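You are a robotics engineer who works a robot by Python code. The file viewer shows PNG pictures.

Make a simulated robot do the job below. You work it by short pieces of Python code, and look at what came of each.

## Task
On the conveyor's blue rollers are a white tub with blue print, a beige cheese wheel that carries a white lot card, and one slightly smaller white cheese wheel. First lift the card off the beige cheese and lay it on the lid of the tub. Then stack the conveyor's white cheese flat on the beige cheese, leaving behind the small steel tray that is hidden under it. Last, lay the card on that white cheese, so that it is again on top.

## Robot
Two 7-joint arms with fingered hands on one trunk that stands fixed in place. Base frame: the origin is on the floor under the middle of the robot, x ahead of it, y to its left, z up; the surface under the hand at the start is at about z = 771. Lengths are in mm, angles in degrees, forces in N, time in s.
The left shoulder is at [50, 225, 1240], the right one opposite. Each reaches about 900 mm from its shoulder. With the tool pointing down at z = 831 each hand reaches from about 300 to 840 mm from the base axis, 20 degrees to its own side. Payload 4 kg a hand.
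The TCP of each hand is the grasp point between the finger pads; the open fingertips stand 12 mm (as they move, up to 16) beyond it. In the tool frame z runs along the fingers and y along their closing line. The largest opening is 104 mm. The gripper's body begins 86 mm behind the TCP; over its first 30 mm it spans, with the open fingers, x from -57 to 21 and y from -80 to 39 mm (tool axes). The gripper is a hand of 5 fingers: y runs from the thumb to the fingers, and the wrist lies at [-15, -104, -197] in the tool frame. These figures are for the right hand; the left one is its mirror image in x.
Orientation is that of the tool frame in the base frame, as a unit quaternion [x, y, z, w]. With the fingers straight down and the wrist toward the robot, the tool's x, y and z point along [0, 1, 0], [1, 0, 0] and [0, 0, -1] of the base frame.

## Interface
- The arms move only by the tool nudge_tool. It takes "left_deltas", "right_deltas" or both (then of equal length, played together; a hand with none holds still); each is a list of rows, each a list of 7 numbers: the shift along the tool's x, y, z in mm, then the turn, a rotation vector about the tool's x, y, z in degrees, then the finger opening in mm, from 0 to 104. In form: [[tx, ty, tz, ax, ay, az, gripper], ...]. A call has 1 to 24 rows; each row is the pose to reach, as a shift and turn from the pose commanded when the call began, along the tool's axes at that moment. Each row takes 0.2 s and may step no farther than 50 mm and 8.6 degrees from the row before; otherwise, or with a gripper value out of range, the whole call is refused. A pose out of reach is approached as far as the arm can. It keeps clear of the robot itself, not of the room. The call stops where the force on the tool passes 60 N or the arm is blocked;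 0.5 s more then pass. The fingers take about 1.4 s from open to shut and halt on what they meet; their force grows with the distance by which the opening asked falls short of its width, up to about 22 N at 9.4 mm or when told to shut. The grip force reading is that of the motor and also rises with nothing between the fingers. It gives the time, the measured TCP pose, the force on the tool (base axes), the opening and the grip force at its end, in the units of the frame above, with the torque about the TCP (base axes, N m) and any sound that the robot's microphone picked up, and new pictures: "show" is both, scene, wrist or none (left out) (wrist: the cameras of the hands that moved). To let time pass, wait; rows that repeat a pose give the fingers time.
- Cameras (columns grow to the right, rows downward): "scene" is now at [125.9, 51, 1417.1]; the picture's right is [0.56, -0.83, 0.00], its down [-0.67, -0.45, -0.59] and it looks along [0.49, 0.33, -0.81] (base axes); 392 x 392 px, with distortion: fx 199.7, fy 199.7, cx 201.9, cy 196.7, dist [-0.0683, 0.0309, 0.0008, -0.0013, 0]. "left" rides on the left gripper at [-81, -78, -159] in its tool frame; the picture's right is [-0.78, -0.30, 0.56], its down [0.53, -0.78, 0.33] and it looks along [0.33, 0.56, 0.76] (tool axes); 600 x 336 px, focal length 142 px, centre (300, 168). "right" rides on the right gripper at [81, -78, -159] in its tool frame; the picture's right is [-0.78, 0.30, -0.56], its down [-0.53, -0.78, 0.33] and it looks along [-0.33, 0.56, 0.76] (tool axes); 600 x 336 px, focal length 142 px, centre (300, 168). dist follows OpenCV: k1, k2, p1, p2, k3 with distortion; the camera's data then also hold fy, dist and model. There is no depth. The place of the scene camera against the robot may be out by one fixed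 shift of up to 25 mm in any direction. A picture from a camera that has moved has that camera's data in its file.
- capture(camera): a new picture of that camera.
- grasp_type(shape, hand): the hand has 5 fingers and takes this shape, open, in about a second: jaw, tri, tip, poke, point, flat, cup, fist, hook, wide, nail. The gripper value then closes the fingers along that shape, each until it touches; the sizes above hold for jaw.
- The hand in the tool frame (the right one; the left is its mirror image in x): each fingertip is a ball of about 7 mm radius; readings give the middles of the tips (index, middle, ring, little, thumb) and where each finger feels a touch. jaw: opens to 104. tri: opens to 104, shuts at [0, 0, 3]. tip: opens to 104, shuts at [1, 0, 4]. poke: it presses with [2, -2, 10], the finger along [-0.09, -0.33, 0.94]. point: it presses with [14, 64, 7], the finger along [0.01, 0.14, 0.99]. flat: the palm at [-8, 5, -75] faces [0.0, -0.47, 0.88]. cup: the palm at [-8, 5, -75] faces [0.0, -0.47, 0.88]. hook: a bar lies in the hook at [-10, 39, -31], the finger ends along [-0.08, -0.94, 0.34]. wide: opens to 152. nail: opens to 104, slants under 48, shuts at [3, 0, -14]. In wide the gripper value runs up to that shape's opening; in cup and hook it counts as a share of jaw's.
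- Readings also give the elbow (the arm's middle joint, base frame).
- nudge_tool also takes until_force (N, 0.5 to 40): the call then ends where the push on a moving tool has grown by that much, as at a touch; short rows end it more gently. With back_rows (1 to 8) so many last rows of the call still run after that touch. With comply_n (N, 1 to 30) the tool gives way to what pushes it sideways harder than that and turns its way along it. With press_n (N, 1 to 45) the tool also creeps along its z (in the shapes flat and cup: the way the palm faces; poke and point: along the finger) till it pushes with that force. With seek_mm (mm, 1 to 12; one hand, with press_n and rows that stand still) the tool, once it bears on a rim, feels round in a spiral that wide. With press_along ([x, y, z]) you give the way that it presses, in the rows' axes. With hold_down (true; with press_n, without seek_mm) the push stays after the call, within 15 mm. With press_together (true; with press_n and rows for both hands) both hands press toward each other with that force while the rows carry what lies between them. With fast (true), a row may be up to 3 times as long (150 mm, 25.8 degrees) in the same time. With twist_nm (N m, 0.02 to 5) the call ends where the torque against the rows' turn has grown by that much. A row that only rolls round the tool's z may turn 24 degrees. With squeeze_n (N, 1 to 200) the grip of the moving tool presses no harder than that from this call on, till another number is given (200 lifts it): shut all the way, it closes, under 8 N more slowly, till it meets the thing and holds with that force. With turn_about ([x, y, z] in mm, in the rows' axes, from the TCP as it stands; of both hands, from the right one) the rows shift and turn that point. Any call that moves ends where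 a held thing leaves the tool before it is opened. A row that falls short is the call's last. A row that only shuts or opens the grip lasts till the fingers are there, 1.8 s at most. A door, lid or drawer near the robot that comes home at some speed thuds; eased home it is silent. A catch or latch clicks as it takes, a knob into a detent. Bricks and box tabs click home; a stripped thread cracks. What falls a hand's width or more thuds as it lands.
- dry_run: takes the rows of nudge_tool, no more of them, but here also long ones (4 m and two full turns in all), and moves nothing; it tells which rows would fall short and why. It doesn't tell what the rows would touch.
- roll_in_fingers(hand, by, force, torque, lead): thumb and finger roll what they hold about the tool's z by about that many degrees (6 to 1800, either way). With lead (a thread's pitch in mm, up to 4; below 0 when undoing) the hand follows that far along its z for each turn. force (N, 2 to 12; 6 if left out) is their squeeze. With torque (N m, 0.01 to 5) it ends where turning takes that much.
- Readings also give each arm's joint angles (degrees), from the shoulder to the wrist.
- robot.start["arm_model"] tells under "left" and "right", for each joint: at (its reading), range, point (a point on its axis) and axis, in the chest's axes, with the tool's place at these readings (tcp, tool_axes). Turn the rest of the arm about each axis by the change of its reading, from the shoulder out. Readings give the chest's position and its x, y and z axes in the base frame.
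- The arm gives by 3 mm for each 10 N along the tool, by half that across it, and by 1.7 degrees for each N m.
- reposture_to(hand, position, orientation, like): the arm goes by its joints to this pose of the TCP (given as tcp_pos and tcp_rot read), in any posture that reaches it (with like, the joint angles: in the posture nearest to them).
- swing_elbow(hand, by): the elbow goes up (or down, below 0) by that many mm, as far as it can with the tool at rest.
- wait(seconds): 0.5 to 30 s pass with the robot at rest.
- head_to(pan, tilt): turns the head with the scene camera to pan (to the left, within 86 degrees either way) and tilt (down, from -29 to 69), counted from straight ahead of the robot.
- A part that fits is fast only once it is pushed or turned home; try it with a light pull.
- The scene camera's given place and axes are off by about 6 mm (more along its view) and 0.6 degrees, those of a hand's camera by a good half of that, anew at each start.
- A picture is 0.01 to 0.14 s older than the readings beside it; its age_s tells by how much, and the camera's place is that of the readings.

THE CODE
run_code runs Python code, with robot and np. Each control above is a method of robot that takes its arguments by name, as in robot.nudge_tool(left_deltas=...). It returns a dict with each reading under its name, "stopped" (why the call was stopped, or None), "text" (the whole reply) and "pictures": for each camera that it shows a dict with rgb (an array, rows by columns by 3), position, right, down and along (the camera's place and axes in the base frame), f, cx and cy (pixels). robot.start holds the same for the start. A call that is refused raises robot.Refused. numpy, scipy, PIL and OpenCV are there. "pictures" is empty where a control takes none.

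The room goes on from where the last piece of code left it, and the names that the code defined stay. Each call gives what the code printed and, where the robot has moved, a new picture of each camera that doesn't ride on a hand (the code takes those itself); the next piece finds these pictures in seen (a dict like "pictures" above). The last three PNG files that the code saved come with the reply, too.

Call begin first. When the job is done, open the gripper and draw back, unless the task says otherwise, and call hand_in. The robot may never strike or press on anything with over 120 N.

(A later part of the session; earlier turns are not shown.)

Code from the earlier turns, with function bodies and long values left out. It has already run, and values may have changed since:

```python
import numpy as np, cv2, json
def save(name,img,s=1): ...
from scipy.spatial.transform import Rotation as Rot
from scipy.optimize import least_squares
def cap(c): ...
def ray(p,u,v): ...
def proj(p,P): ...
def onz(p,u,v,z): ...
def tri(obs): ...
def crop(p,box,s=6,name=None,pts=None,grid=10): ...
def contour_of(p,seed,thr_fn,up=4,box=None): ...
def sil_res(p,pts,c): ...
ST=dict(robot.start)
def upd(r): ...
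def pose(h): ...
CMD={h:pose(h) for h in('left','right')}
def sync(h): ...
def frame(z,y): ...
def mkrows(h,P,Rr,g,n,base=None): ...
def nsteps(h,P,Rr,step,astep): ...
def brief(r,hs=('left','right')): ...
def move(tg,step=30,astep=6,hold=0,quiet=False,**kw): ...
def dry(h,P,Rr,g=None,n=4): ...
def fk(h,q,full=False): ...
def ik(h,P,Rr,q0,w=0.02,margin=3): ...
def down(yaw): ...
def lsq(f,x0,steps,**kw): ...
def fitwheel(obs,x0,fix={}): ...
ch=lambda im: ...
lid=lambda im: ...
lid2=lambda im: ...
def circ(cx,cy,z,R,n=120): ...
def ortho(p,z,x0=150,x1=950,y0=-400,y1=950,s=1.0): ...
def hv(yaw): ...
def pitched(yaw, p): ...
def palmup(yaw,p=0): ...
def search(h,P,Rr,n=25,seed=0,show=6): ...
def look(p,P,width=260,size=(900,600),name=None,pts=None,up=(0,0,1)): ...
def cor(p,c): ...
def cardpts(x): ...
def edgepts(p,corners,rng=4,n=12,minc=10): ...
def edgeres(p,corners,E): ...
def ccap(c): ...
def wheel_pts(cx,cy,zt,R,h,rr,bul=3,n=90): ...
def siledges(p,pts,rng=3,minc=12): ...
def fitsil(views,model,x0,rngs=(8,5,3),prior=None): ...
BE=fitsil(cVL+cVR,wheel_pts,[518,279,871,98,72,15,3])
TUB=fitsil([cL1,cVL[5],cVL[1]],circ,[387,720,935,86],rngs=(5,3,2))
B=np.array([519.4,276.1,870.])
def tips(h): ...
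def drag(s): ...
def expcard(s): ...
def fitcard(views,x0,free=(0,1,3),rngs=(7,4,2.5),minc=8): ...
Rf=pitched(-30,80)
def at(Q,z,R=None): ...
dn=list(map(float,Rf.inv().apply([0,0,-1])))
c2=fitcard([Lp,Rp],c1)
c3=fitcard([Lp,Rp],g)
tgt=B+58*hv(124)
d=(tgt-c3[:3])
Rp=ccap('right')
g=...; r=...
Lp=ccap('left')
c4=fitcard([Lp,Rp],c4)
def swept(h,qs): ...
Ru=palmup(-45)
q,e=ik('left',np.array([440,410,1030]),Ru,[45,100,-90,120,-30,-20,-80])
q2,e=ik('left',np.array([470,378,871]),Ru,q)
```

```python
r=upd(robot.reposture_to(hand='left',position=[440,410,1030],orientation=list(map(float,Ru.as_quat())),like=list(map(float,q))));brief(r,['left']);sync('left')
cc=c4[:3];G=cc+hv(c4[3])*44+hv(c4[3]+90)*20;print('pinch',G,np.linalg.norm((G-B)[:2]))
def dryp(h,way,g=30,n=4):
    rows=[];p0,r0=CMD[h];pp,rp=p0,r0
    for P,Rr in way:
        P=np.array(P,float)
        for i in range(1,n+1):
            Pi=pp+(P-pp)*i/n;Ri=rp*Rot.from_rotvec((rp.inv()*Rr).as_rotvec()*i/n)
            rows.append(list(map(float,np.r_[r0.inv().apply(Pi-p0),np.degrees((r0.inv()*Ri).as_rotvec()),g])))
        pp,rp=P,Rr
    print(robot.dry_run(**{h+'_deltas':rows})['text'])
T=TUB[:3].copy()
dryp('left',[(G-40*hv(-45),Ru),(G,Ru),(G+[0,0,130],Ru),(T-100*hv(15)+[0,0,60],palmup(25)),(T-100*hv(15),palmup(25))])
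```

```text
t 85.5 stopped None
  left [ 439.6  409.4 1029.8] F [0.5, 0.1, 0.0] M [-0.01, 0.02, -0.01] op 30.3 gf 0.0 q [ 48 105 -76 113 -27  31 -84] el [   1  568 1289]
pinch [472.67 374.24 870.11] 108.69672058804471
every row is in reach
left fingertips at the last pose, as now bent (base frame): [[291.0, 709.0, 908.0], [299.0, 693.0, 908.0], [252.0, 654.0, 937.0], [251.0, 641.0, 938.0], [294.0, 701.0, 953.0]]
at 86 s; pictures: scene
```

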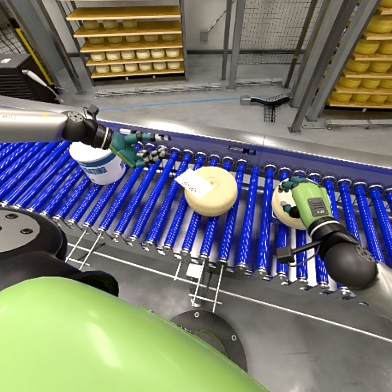

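```python
ap=hv(-45)
move({'left':(G-48*ap+[0,0,90],Ru,26)},step=20,quiet=True)
r=move({'left':(G-48*ap+[0,0,1],Ru,26)},step=10,until_force=6);print(r['left_fingertips'],tips('left'))
Lp=ccap('left');Rp=ccap('right');c5=fitcard([Lp,Rp],c4)
look(Lp,G,width=200,name='a.png',pts=np.r_[cardpts(c5),[G],tips('left')]);look(Rp,G,width=260,name='b.png',pts=np.r_[cardpts(c5),[G],tips('left')]);
```

```text
t 90.7 stopped None
  left [439.5 409.  871.8] F [1.2, 0.4, -0.4] M [0.02, -0.04, 0.03] op 27.7 gf 0.0 q [  47   89  -95   99    2   24 -123] el [  69  573 1220]
   ["left joints allow a turn about the tool's z of: [0.0, -330.0]"]
[[-7.3, 19.4, 4.1], [9.1, 20.6, 3.9], [25.3, -7.8, -54.6], [36.8, -8.3, -60.8], [-0.3, -21.2, 2.6]] [[447.5  411.25 852.38]
 [435.74 399.82 851.21]
 [383.06 429.82 879.78]
 [370.54 426.09 880.32]
 [441.61 407.37 892.99]]
card [484.26 326.86 870.11  79.6  128.08  76.85] res 0.29 [23, 63]
at 91 s; pictures: scene, a.png, b.png
```

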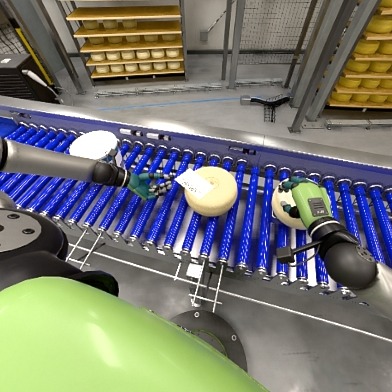

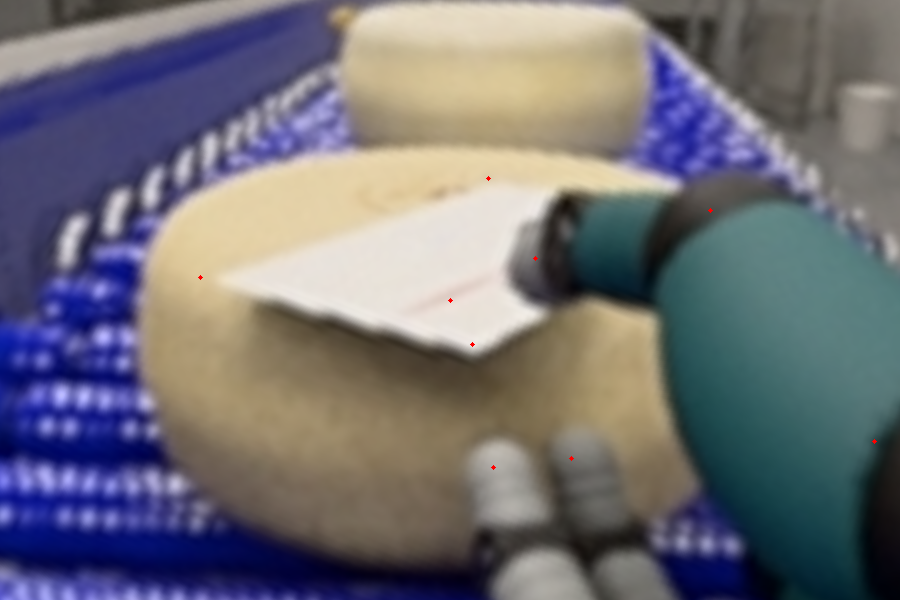

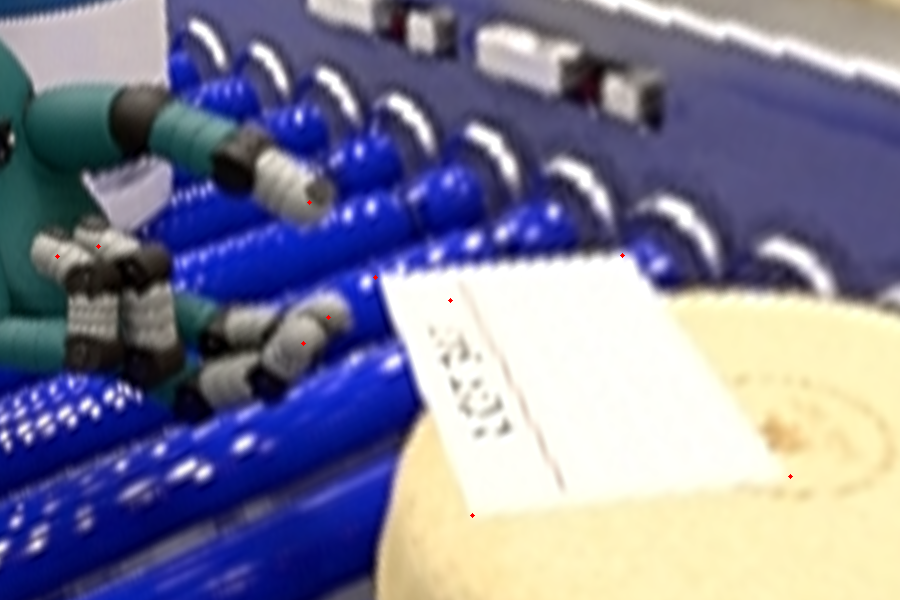

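```python
r=move({'left':(G-4*ap+[0,0,.5],Ru,26)},step=4,until_force=2.5);print(r.get('left_touch'),tips('left'))
Lp=ccap('left');Rp=ccap('right');c5=fitcard([Lp,Rp],c5)
look(Lp,G,width=160,name='a.png',pts=np.r_[cardpts(c5),[G],tips('left')]);look(Rp,G,width=200,name='b.png',pts=np.r_[cardpts(c5),[G],tips('left')]);
```

```text
t 93.5 stopped None
  left [470.1 377.4 869.8] F [0.4, 0.2, 0.0] M [-0.01, -0.04, 0.01] op 27.7 gf 0.0 q [  49   84  -94   99   -6   20 -114] el [  89  570 1204]
   ["left joints allow a turn about the tool's z of: [0.0, -330.0]"]
None [[478.09 379.68 850.37]
 [466.34 368.24 849.2 ]
 [413.66 398.18 877.84]
 [401.14 394.44 878.38]
 [472.23 375.74 890.99]]
card [484.46 326.88 870.11  79.35 128.08  76.85] res 0.2 [19, 57]
at 94 s; pictures: scene, a.png, b.png
```

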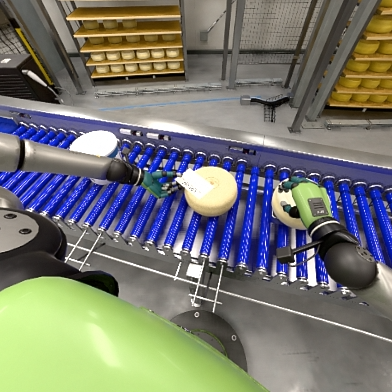

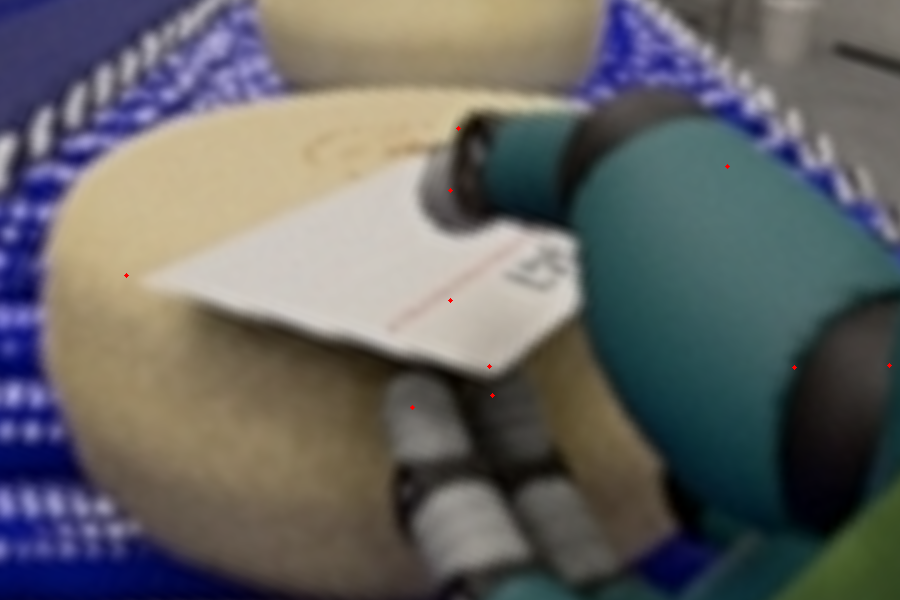

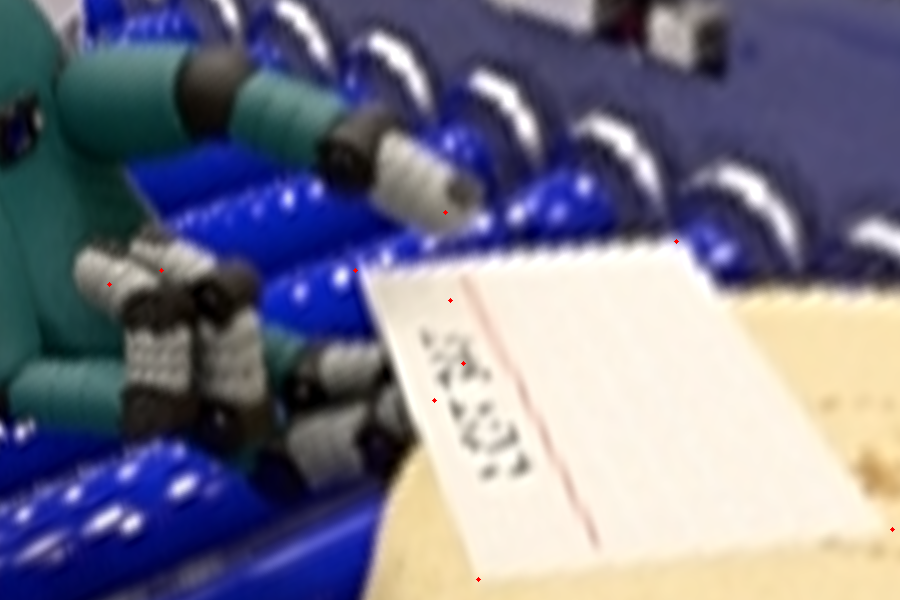

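```python
r=move({'left':(None,None,12)},squeeze_n=7);print(r.get('left_touch'),r['left_fingertips'])
r=move({'left':(None,None,0)},squeeze_n=7,hold=3);print(r.get('left_touch'),r['left_fingertips'])
Lp=ccap('left');Rp=ccap('right')
look(Lp,G,width=160,name='a.png',pts=np.r_[cardpts(c5),[G],tips('left')]);look(Rp,G+[20,-30,0],width=220,name='b.png',pts=np.r_[cardpts(c5),[G],tips('left')]);
```

```text
t 94.8 stopped None
  left [470.  377.4 869.9] F [0.3, 0.0, 0.8] M [0.03, 0.03, 0.03] op 13.1 gf 0.0 q [  49   84  -94   99   -6   20 -114] el [  89  570 1204]
   ["left joints allow a turn about the tool's z of: [0.0, -330.0]"]
None [[-8.0, 10.9, 2.4], [8.6, 10.2, 3.1], [24.5, -7.1, -57.8], [35.6, -8.2, -64.7], [-1.0, -9.7, 1.9]]
t 96.5 stopped None
  left [470.  377.4 869.9] F [-0.4, 0.0, 0.3] M [-0.01, 0.01, 0.0] op 0.0 gf 7.0 q [  49   84  -94   99   -6   20 -114] el [  89  570 1204]
   ["left joints allow a turn about the tool's z of: [0.0, -330.0]"]
[[-8.0, -2.2, 3.7], [9.2, -1.1, 4.1], None, None, [0.3, -1.6, 2.3]] [[-7.8, 3.1, 4.3], [9.1, 4.2, 4.6], [24.9, -6.9, -62.6], [35.5, -8.4, -68.1], [-0.7, -7.8, 2.2]]
at 96 s; pictures: scene, a.png, b.png
```

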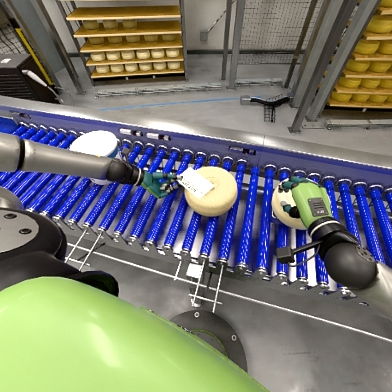

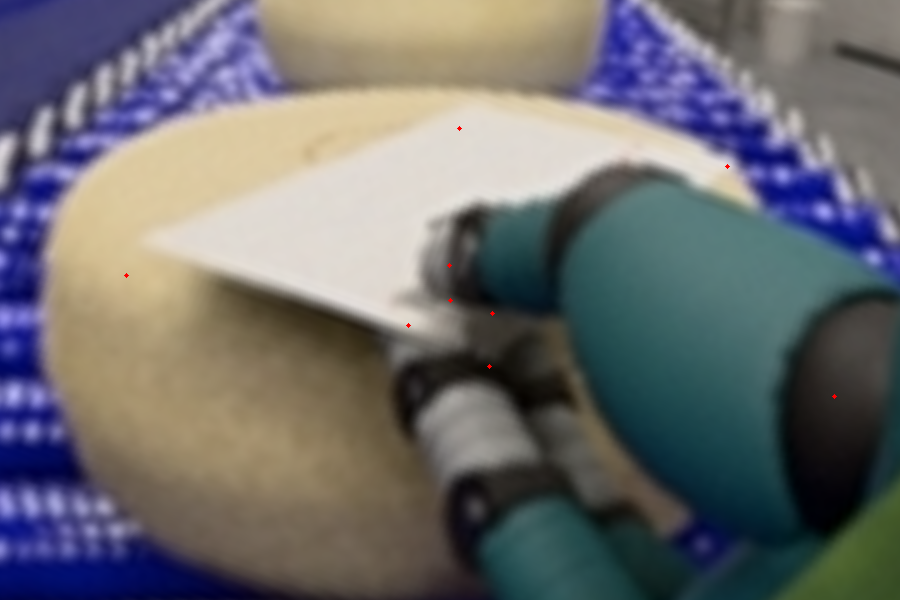

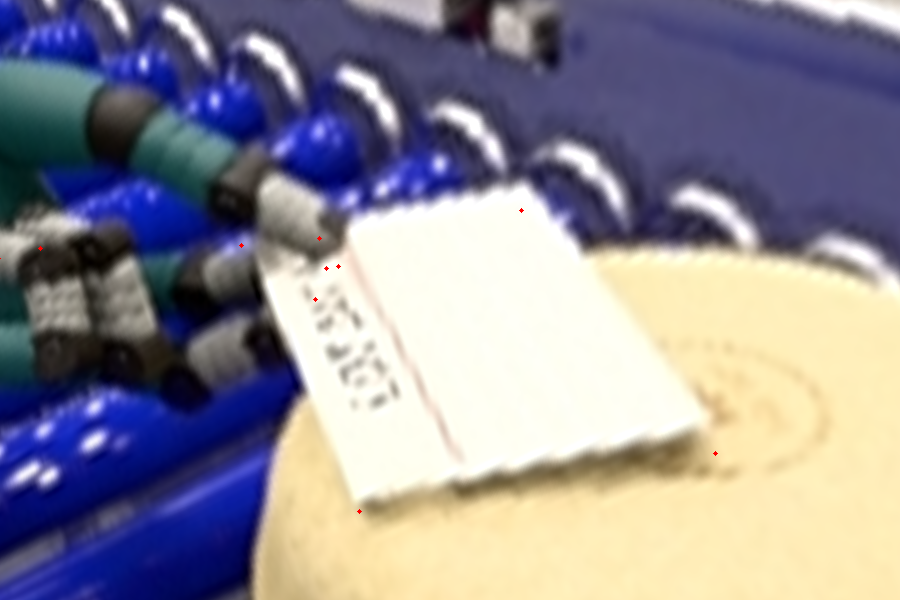

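```python
r=move({'left':(CMD['left'][0]+[0,0,40],None,0)},step=6);print(r.get('left_touch'))
Lp=ccap('left');Rp=ccap('right')
def cardpts6(x): # x,y,z,yaw,rx,ry
    Rm=Rot.from_rotvec(np.radians([x[4],x[5],0]));p=cardpts([0,0,0,x[3],127.6,76.6]);return Rm.apply(p)+np.array(x[:3])
g=np.r_[c5[:2],916,c5[3],-3,-3]
look(Lp,G+[10,-30,40],width=200,name='a.png',pts=cardpts6(g));look(Rp,G+[20,-30,40],width=220,name='b.png',pts=cardpts6(g));
```

```text
t 98.3 stopped None
  left [470.5 378.5 910.7] F [-0.1, -0.2, -0.1] M [0.01, 0.0, 0.02] op 0.0 gf 7.2 q [  53   89  -93  104  -16   20 -102] el [  74  573 1223]
   ["left joints allow a turn about the tool's z of: [10.0, -330.0]"]
[[-9.0, -2.1, 3.7], [8.9, -0.9, 4.0], None, None, [0.8, -1.8, 3.8]]
at 98 s; pictures: scene, a.png, b.png
```

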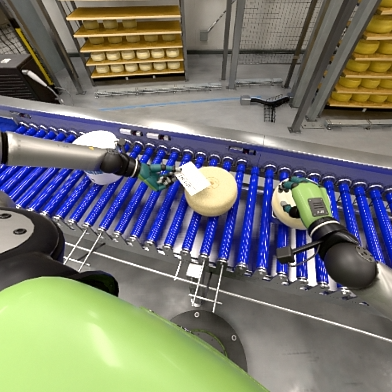

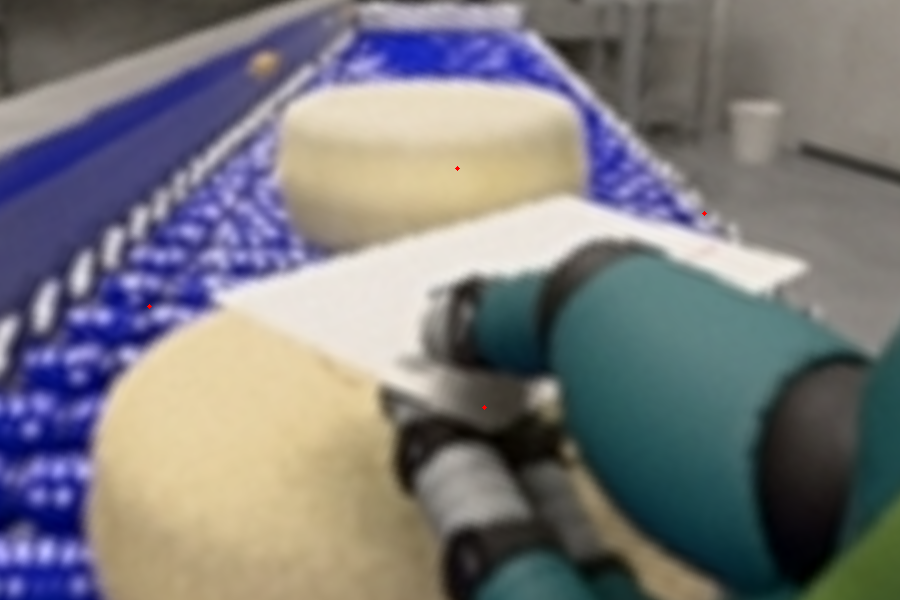

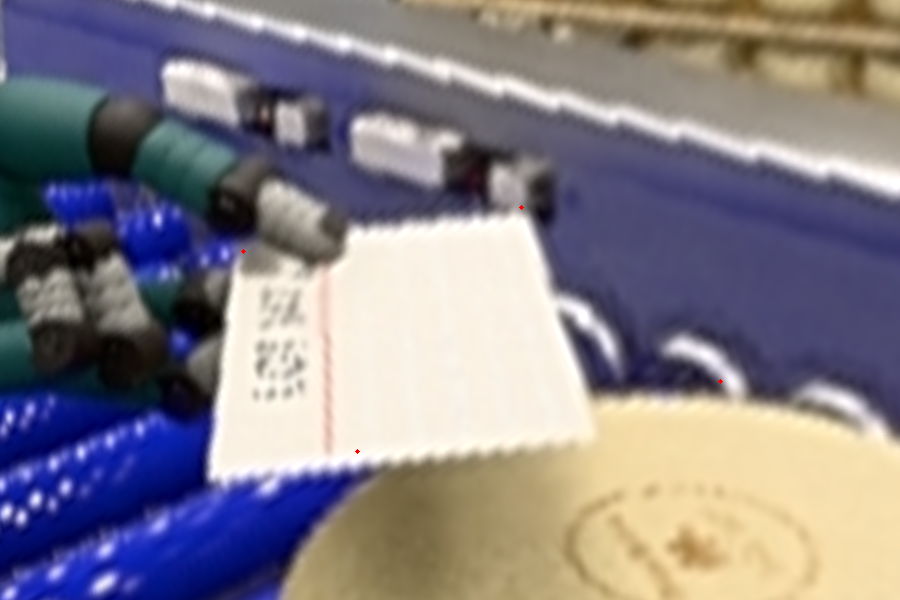

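```python
VLq=look(Lp,G+[10,-30,40],width=200);VRq=look(Rp,G+[20,-30,40],width=220)
# corner order: 0 near-left(pinched),1 near-right,2 far-right,3 far-left
obsL={1:(812,265),2:(565,194),3:(212,297)};obsR={1:(208,484),2:(596,438),3:(530,212)}
def fit6(obs,g):
    def f(x):
        P=cardpts6(x);return np.concatenate([(proj(v,P[i])[0]-uv)/v['f']*200 for v,o in obs for i,uv in o.items()])
    r=least_squares(f,g);print('card6',r.x,np.abs(r.fun).max().round(2));return r.x
h1=fit6([(VLq,obsL),(VRq,obsR)],g)
p,rr=pose('left');print('corners in tool',rr.inv().apply(cardpts6(h1)-p))
r=upd(robot.wait(seconds=1.5));print(r.get('left_touch'),r['left_fingertips'],r['left_grasp_force'])
Lp=ccap('left');Rp=ccap('right')
look(Lp,G+[10,-30,40],width=200,name='a.png',pts=cardpts6(h1));look(Rp,G+[20,-30,40],width=220,name='b.png',pts=cardpts6(h1));
```

```text
card6 [467.25 327.22 911.99  67.03  -2.12  -4.68] 1.45
corners in tool [[ -6.23   2.18 -25.34]
 [111.97   2.53  22.73]
 [ 83.24  -4.25  93.42]
 [-34.96  -4.6   45.35]]
[[-9.1, -1.6, 4.8], [9.0, -0.6, 3.7], None, None, [-0.3, -1.8, 3.5]] [[-9.5, 3.7, 3.8], [9.1, 4.2, 4.6], [25.3, -3.9, -66.0], [36.7, -5.4, -71.7], [-0.7, -7.8, 2.2]] 6.9
at 100 s; pictures: scene, a.png, b.png
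```

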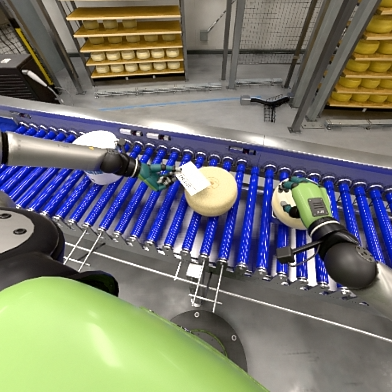

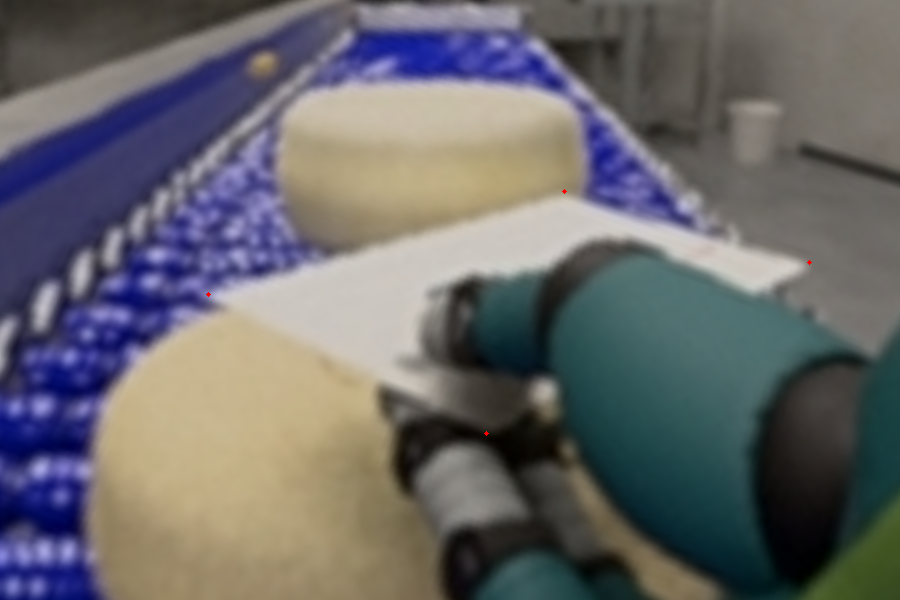

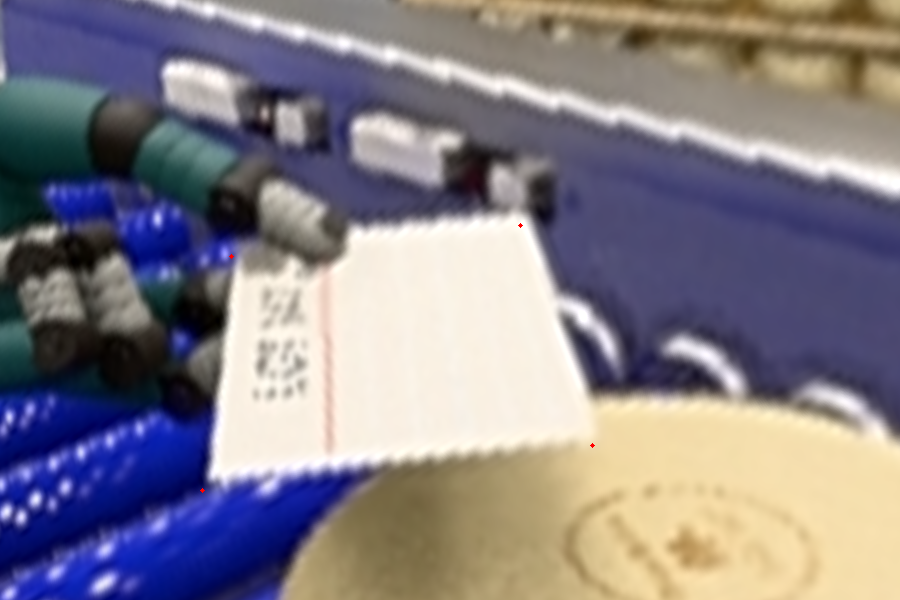

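```python
CT=rr.inv().apply(cardpts6(h1)-p)
def held(h='left'):
    p,rr=pose(h);return p+rr.apply(CT)
PSI=35;Rt=palmup(PSI)
Gt=T-104*hv(PSI-40)
move({'left':([440,420,1000],None,0)},step=12,quiet=True)
r=move({'left':(Gt-4*hv(PSI)+[0,0,65],Rt,0)},step=14,astep=3.5);print(r.get('left_touch'))
Lp=ccap('left');save('a.png',Lp['rgb'],2)
look(Lp,T+[-40,0,30],width=260,name='b.png',pts=np.r_[held(),circ(*TUB,n=60)]);
```

```text
t 108.2 stopped None
  left [280.6 732.6 995.2] F [-0.1, 0.8, -0.3] M [-0.01, 0.0, -0.02] op 0.0 gf 6.6 q [  65  124 -106  112   -3  -16  -74] el [-112  525 1310]
   ["left joints allow a turn about the tool's z of: [170.0, -210.0]"]
[[-8.7, -1.3, 4.0], [9.2, -1.2, 3.0], None, None, [-0.8, -1.8, 3.1]]
at 108 s; pictures: scene, a.png, b.png
```

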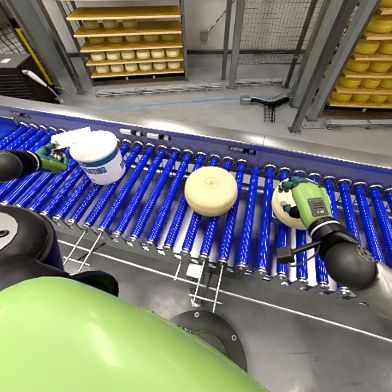

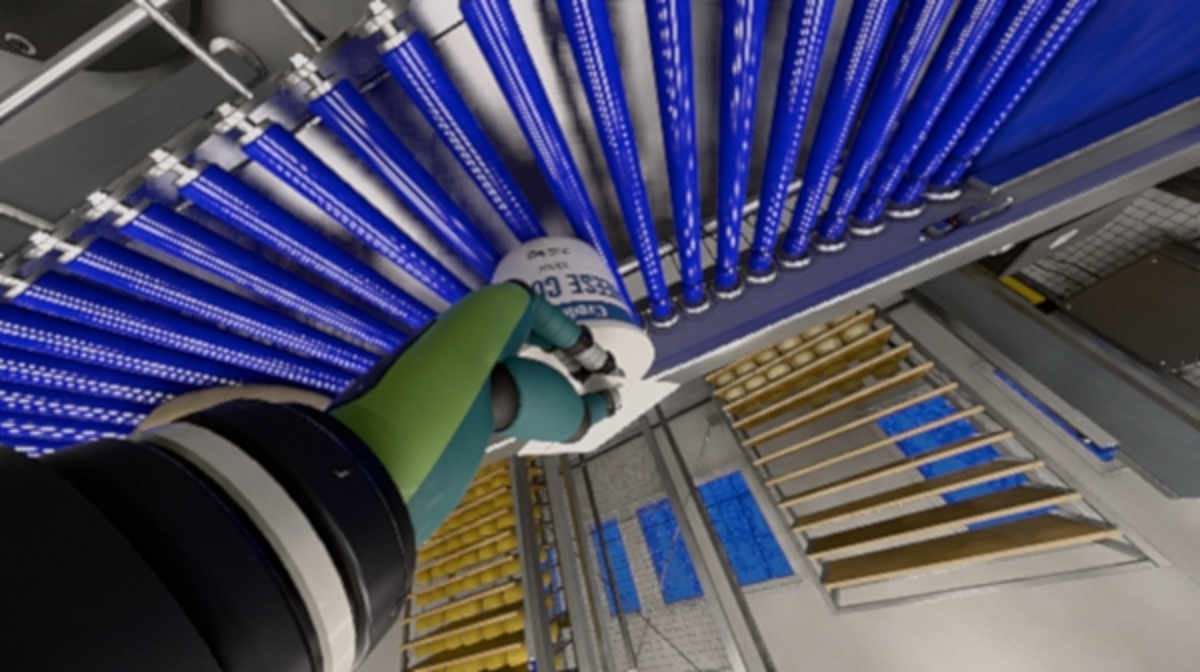

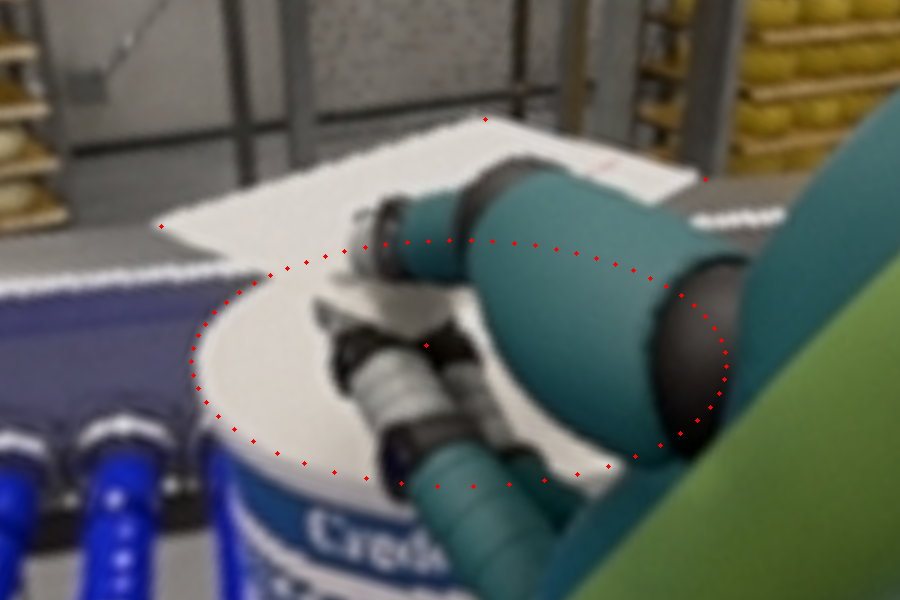

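```python
Rt=palmup(PSI,3)*Rot.from_rotvec(np.radians([0,0,-1.5]))
print('card z offsets',(Rt.apply(CT)-Rt.apply([0,-1.7,4]))[:,2])
def tcp_for(Gp,Rr): return np.array(Gp)-Rr.apply([0,-1.7,4])
r=move({'left':(tcp_for(Gt+[0,0,12],Rt),Rt,0),'right':([470,260,1060],pitched(65,50),20)},step=12,astep=3)
Lp=ccap('left');Rp=ccap('right')
look(Lp,T+[-60,0,0],width=220,name='a.png',pts=np.r_[held(),circ(*TUB,n=60)]);look(Rp,T+[-40,0,0],width=300,name='b.png',pts=np.r_[held(),circ(*TUB,n=60)]);
```

```text
card z offsets [-2.5  -2.28  0.04 -0.19]
t 112.7 stopped None
  left [281.1 732.7 940.4] F [-1.3, -0.3, 0.7] M [0.0, -0.01, 0.01] op 0.0 gf 7.2 q [  71  119 -116  107   -7  -16  -71] el [ -98  539 1281]
  right [ 470.4  259.5 1059.8] F [0.3, 0.0, -0.7] M [0.01, 0.0, 0.01] op 20.0 gf 0.1 q [ 73  10 -88 101  14 -30  62] el [ 384 -262 1139]
   ["left joints allow a turn about the tool's z of: [170.0, -170.0]", "right joints allow a turn about the tool's z of: [80.0, -130.0]"]
at 113 s; pictures: scene, a.png, b.png
```

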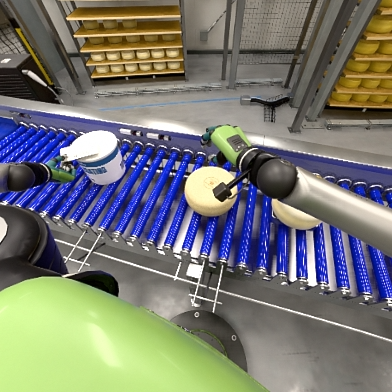

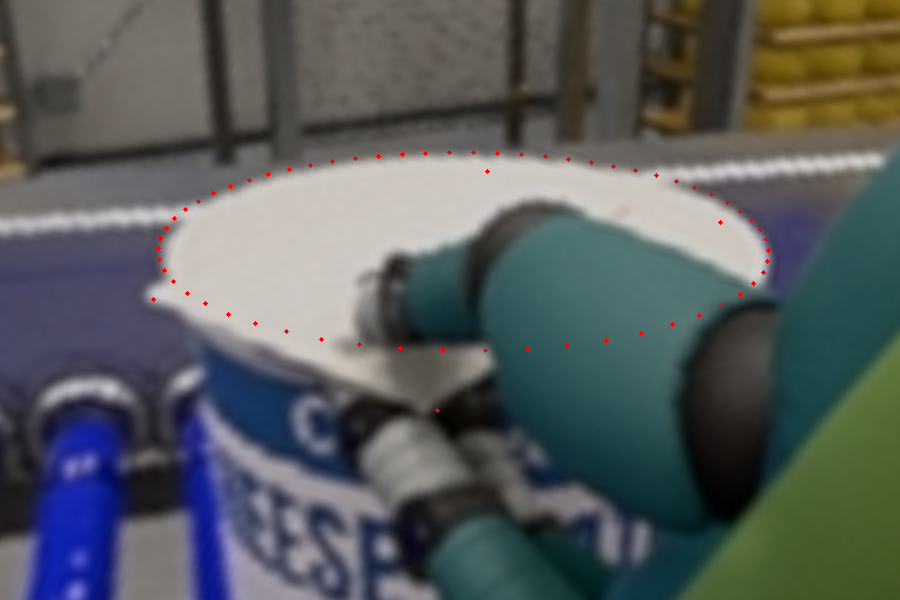

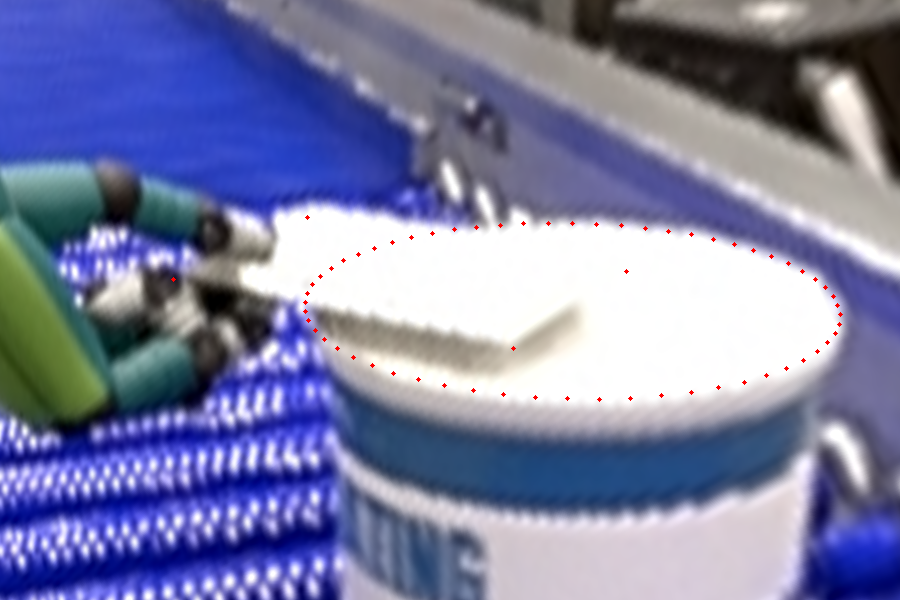

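```python
Gt2=T-102*hv(PSI-40)
r=move({'left':(tcp_for(Gt2+[0,0,2.5],Rt),Rt,0)},step=1.5,until_force=2.0);print(r.get('left_touch'))
print(held(),np.linalg.norm((held().mean(0)-T)[:2]))
Lp=ccap('left');Rp=ccap('right')
look(Lp,T+[-60,0,0],width=220,name='a.png',pts=np.r_[held()]);look(Rp,T+[-40,0,0],width=300,name='b.png',pts=np.r_[held()]);
```

```text
t 114.4 stopped None
  left [283.7 731.8 931.3] F [0.2, -0.1, 0.7] M [0.0, 0.02, -0.01] op 0.0 gf 7.2 q [  74  118 -118  106   -8  -16  -70] el [ -98  543 1272]
   ["left joints allow a turn about the tool's z of: [170.0, -170.0]"]
[[-9.0, -1.1, 4.0], [7.9, -0.7, 3.2], None, None, [-0.9, -2.3, 2.9]]
[[259.31 722.34 930.26]
 [366.34 652.86 931.01]
 [408.01 717.1  933.18]
 [300.99 786.57 932.43]] 54.48737725641521
at 114 s; pictures: scene, a.png, b.png
```

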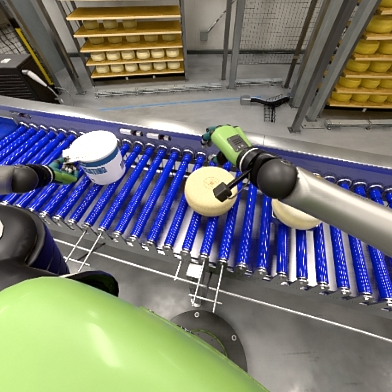

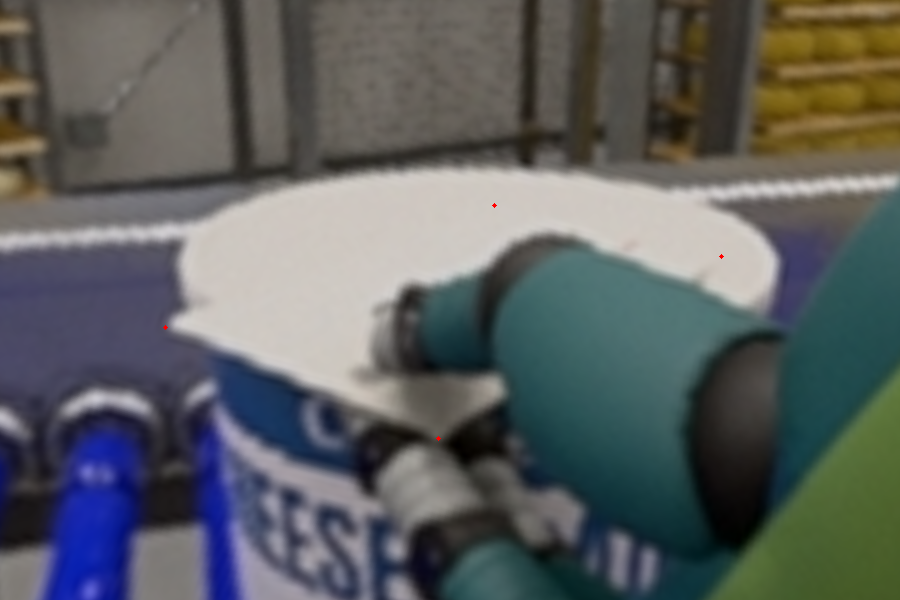

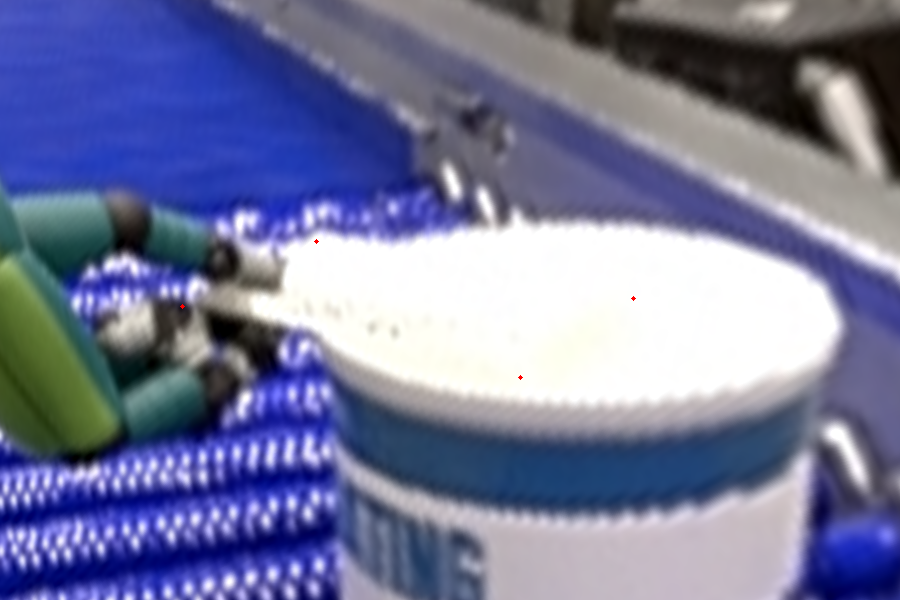

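```python
Hrel=held()
for g in(6,14,26):
    r=move({'left':(None,None,g)},quiet=True);print(g,r['left_opening'],r.get('left_touch'))
r=move({'left':(CMD['left'][0]-55*hv(PSI),None,26)},step=5,until_force=3)
Lp=ccap('left');Rp=ccap('right')
look(Lp,T+[-60,0,0],width=240,name='a.png',pts=Hrel);look(Rp,T+[-40,0,0],width=300,name='b.png',pts=Hrel);
```

```text
6 6.6 None
14 12.9 None
26 24.9 None
t 120.0 stopped None
  left [238.1 700.6 931.1] F [0.1, -0.9, 0.1] M [-0.01, 0.0, 0.0] op 24.9 gf 0.0 q [  77  127 -123  114  -13  -17  -72] el [-146  514 1275]
   ["left joints allow a turn about the tool's z of: [120.0, -150.0]"]
at 120 s; pictures: scene, a.png, b.png
```

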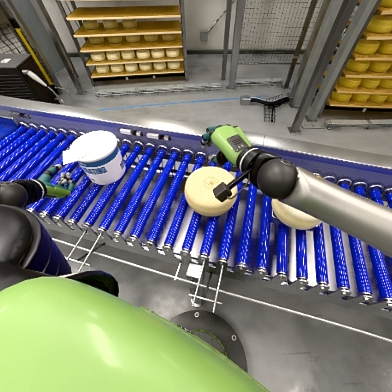

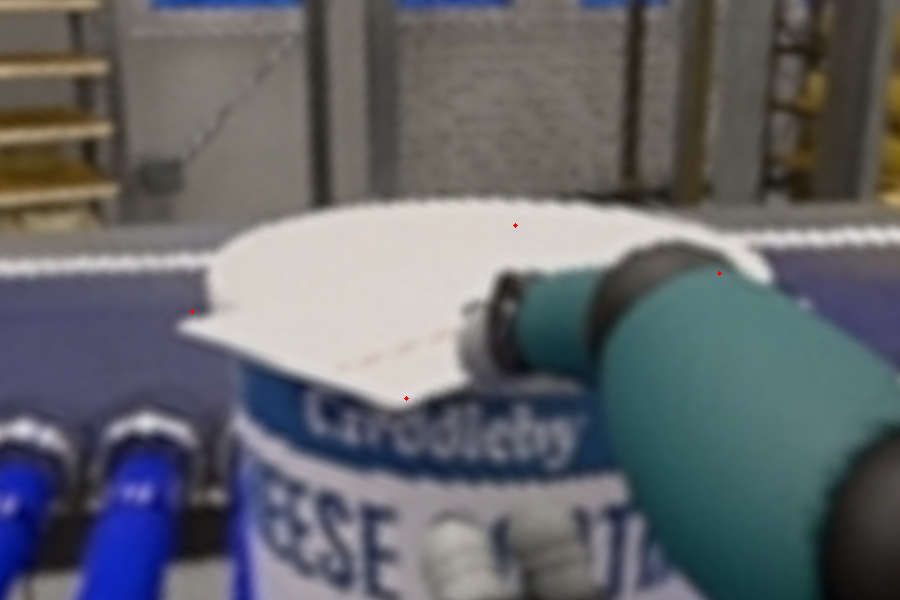

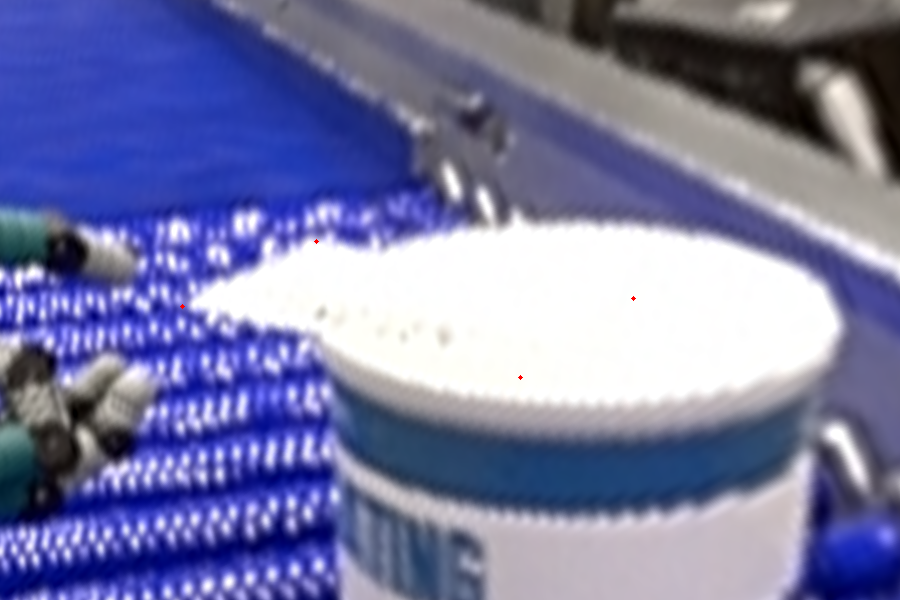

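```python
move({'left':([245,700,1080],None,26),'right':([470,-60,1080],pitched(30,60),20)},step=20,quiet=True)
tp=np.array([300,740,1070.]);Rd=pitched(25,80)
q,e=ik('left',tp,Rd,[60,120,-80,105,60,-40,30]);print(q,e)
swept('left',np.linspace(ST['left_joint angles'],q,6))
```

```text
[ 81.04 122.07 -85.96  95.87  95.75 -38.99  -1.88] 0.0146566259429795
[ 45 138 -90 123   3  -9 -68] tcp [ 244.  700. 1080.] el [-127.  472. 1415.] wr [  95.  581. 1196.]
[ 52 135 -89 117  22 -15 -55] tcp [ 236.  755. 1088.] el [-136.  486. 1383.] wr [ 111.  606. 1199.]
[ 60 132 -88 112  40 -21 -42] tcp [ 227.  786. 1080.] el [-139.  499. 1352.] wr [ 127.  630. 1206.]
[ 67 129 -88 107  59 -27 -28] tcp [ 232.  790. 1063.] el [-137.  511. 1321.] wr [ 143.  653. 1216.]
[ 74 125 -87 101  77 -33 -15] tcp [ 257.  773. 1055.] el [-129.  522. 1293.] wr [ 157.  675. 1229.]
[ 81 122 -86  96  96 -39  -2] tcp [ 300.  740. 1070.] el [-117.  532. 1268.] wr [ 169.  696. 1246.]
at 124 s; pictures: scene
```

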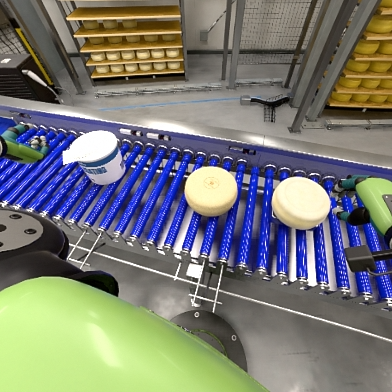

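```python
r=upd(robot.reposture_to(hand='left',position=list(map(float,tp)),orientation=list(map(float,Rd.as_quat())),like=list(map(float,q))));brief(r,['left']);sync('left')
move({'left':([370,790,1000],down(35),26)},step=20)
Lp=ccap('left');Lt1=Lp
def topv(p,c,z,half=140,name=None,pts=None,stretch=None):
    s=half*2/840
    im=ortho(p,z,c[0]-half,c[0]+half,c[1]-half,c[1]+half,s)
    if stretch: im=np.clip((im.astype(float)-stretch[0])*255/(stretch[1]-stretch[0]),0,255).astype(np.uint8)
    if pts is not None:
        for P in pts: cv2.circle(im,(int((c[1]+half-P[1])/s),int((c[0]+half-P[0])/s)),2,(255,0,0),-1)
    if name: save(name,im)
topv(Lp,T,931,name='a.png',pts=np.r_[Hrel,circ(*TUB,n=40)]);topv(Lp,T,931,name='b.png',stretch=(170,245))
```

```text
t 126.5 stopped None
  left [ 300.   740.1 1069.7] F [0.6, 0.1, -0.6] M [-0.01, 0.03, -0.01] op 24.9 gf 0.1 q [ 79 122 -85  96  97 -38  -2] el [-112  532 1279]
t 128.2 stopped None
  left [ 369.5  788.7 1000.4] F [0.4, 1.1, 1.2] M [0.01, -0.01, 0.03] op 24.9 gf 0.0 q [ 72 102 -85  74  91 -42  10] el [  -2  573 1261]
   ["left joints allow a turn about the tool's z of: [60.0, -130.0]"]
at 128 s; pictures: scene, a.png, b.png
```

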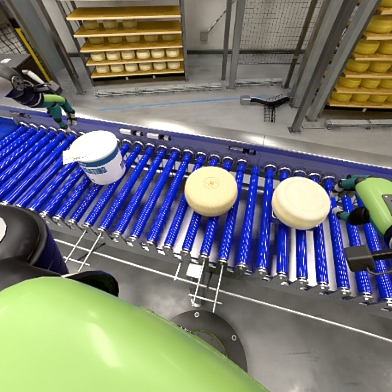

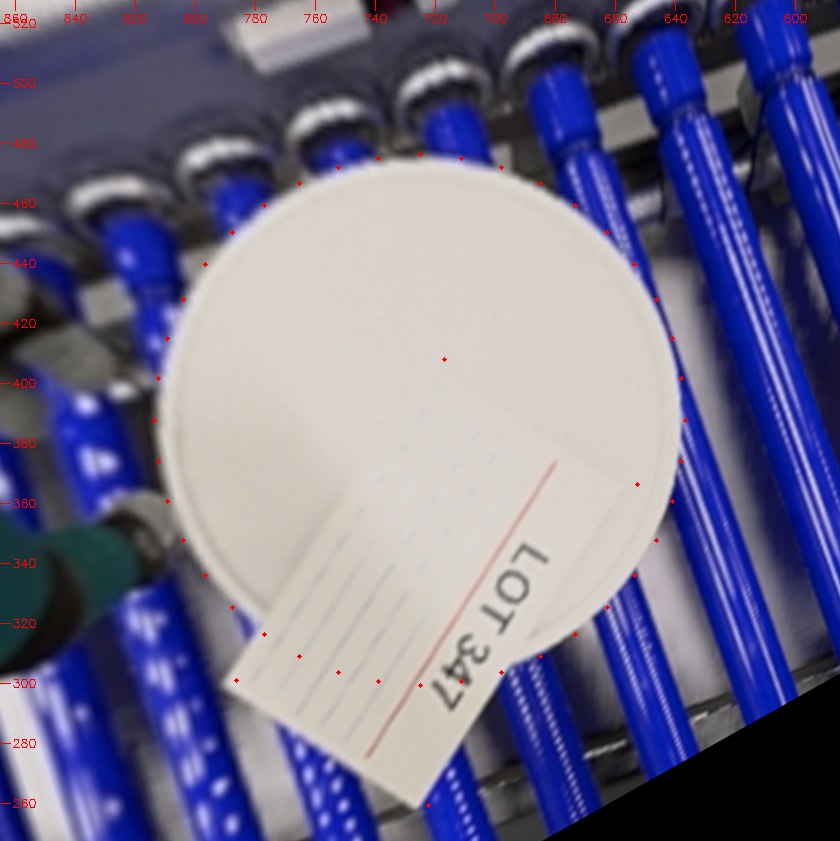

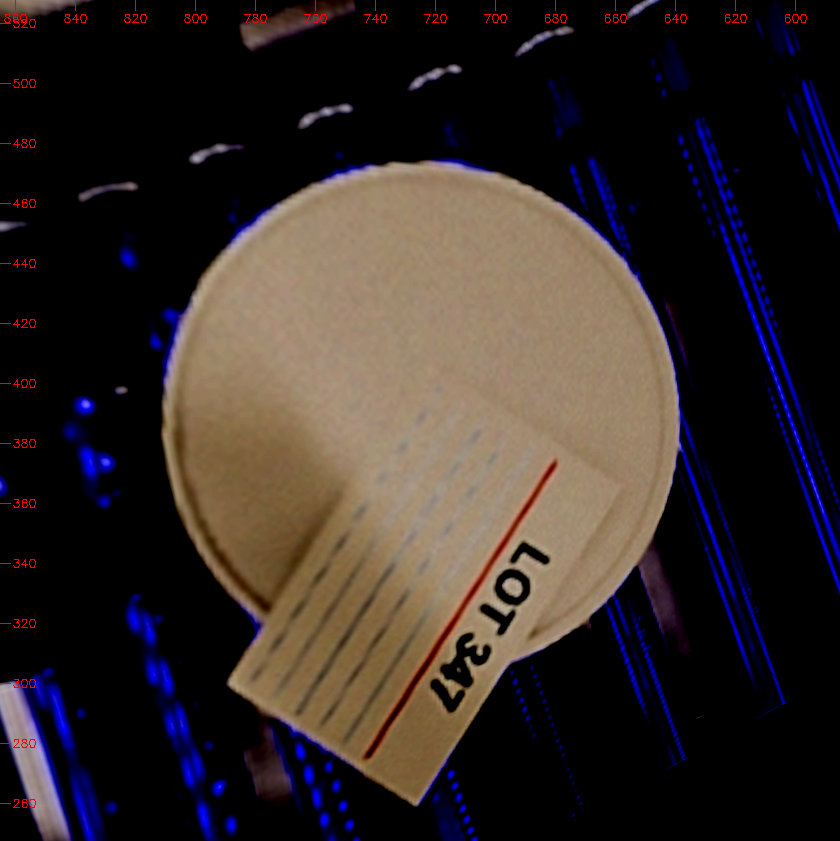

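```python
move({'left':([300,740,1040],pitched(20,80),26)},step=20,quiet=True)
upd(robot.grasp_type(shape='flat',hand='left'));r=move({'left':(None,None,0)},quiet=True,hold=2)
mt=np.array(ST['left_fingertips'][1]);print(ST['left_fingertips'])
Rf=pitched(20,80);dn=list(map(float,Rf.inv().apply([0,0,-1])))
Q=np.array([346,718,0.])
move({'left':(at(Q,985),Rf,0)},step=20,quiet=True)
move({'left':(at(Q,946),Rf,0)},step=10,quiet=True);print(tips('left'))
r=move({'left':(at(Q,927),Rf,0)},step=1,until_force=2.0);print(r.get('left_touch'),tips('left')[1])
Lp=ccap('left');look(Lp,T+[-40,0,0],width=240,name='a.png');
```

```text
[[-12.7, 95.6, -24.2], [11.2, 105.6, -18.6], [32.5, 98.3, -24.3], [54.9, 76.2, -36.0], [-41.5, 57.0, -46.7]]
[[344.39 691.63 950.63]
 [346.43 717.79 946.86]
 [331.46 735.03 951.17]
 [301.44 747.97 958.78]
 [314.77 650.27 966.02]]
t 143.0 stopped stopped in row 16 (left hand): the force on the tool changed by as much as was asked; the commanded pose now lies on the row's line, as far along as the tool got
  left [255.2 673.4 898.2] F [0.6, -0.4, 1.1] M [0.1, -0.19, -0.01] op 95.9 gf 0.0 q [  80  123 -116  103   90   -7   -3] el [-122  528 1264]
   ["left joints allow a turn about the tool's z of: [0.0, 0.0]", "stopped in row 16 (left hand): the force on the tool changed by as much as was asked; the commanded pose now lies on the row's line, as far along as the tool got"]
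[None, [10.8, 105.7, -15.6], None, None, None] [346.76 718.37 938.31]
at 143 s; pictures: scene, a.png
```

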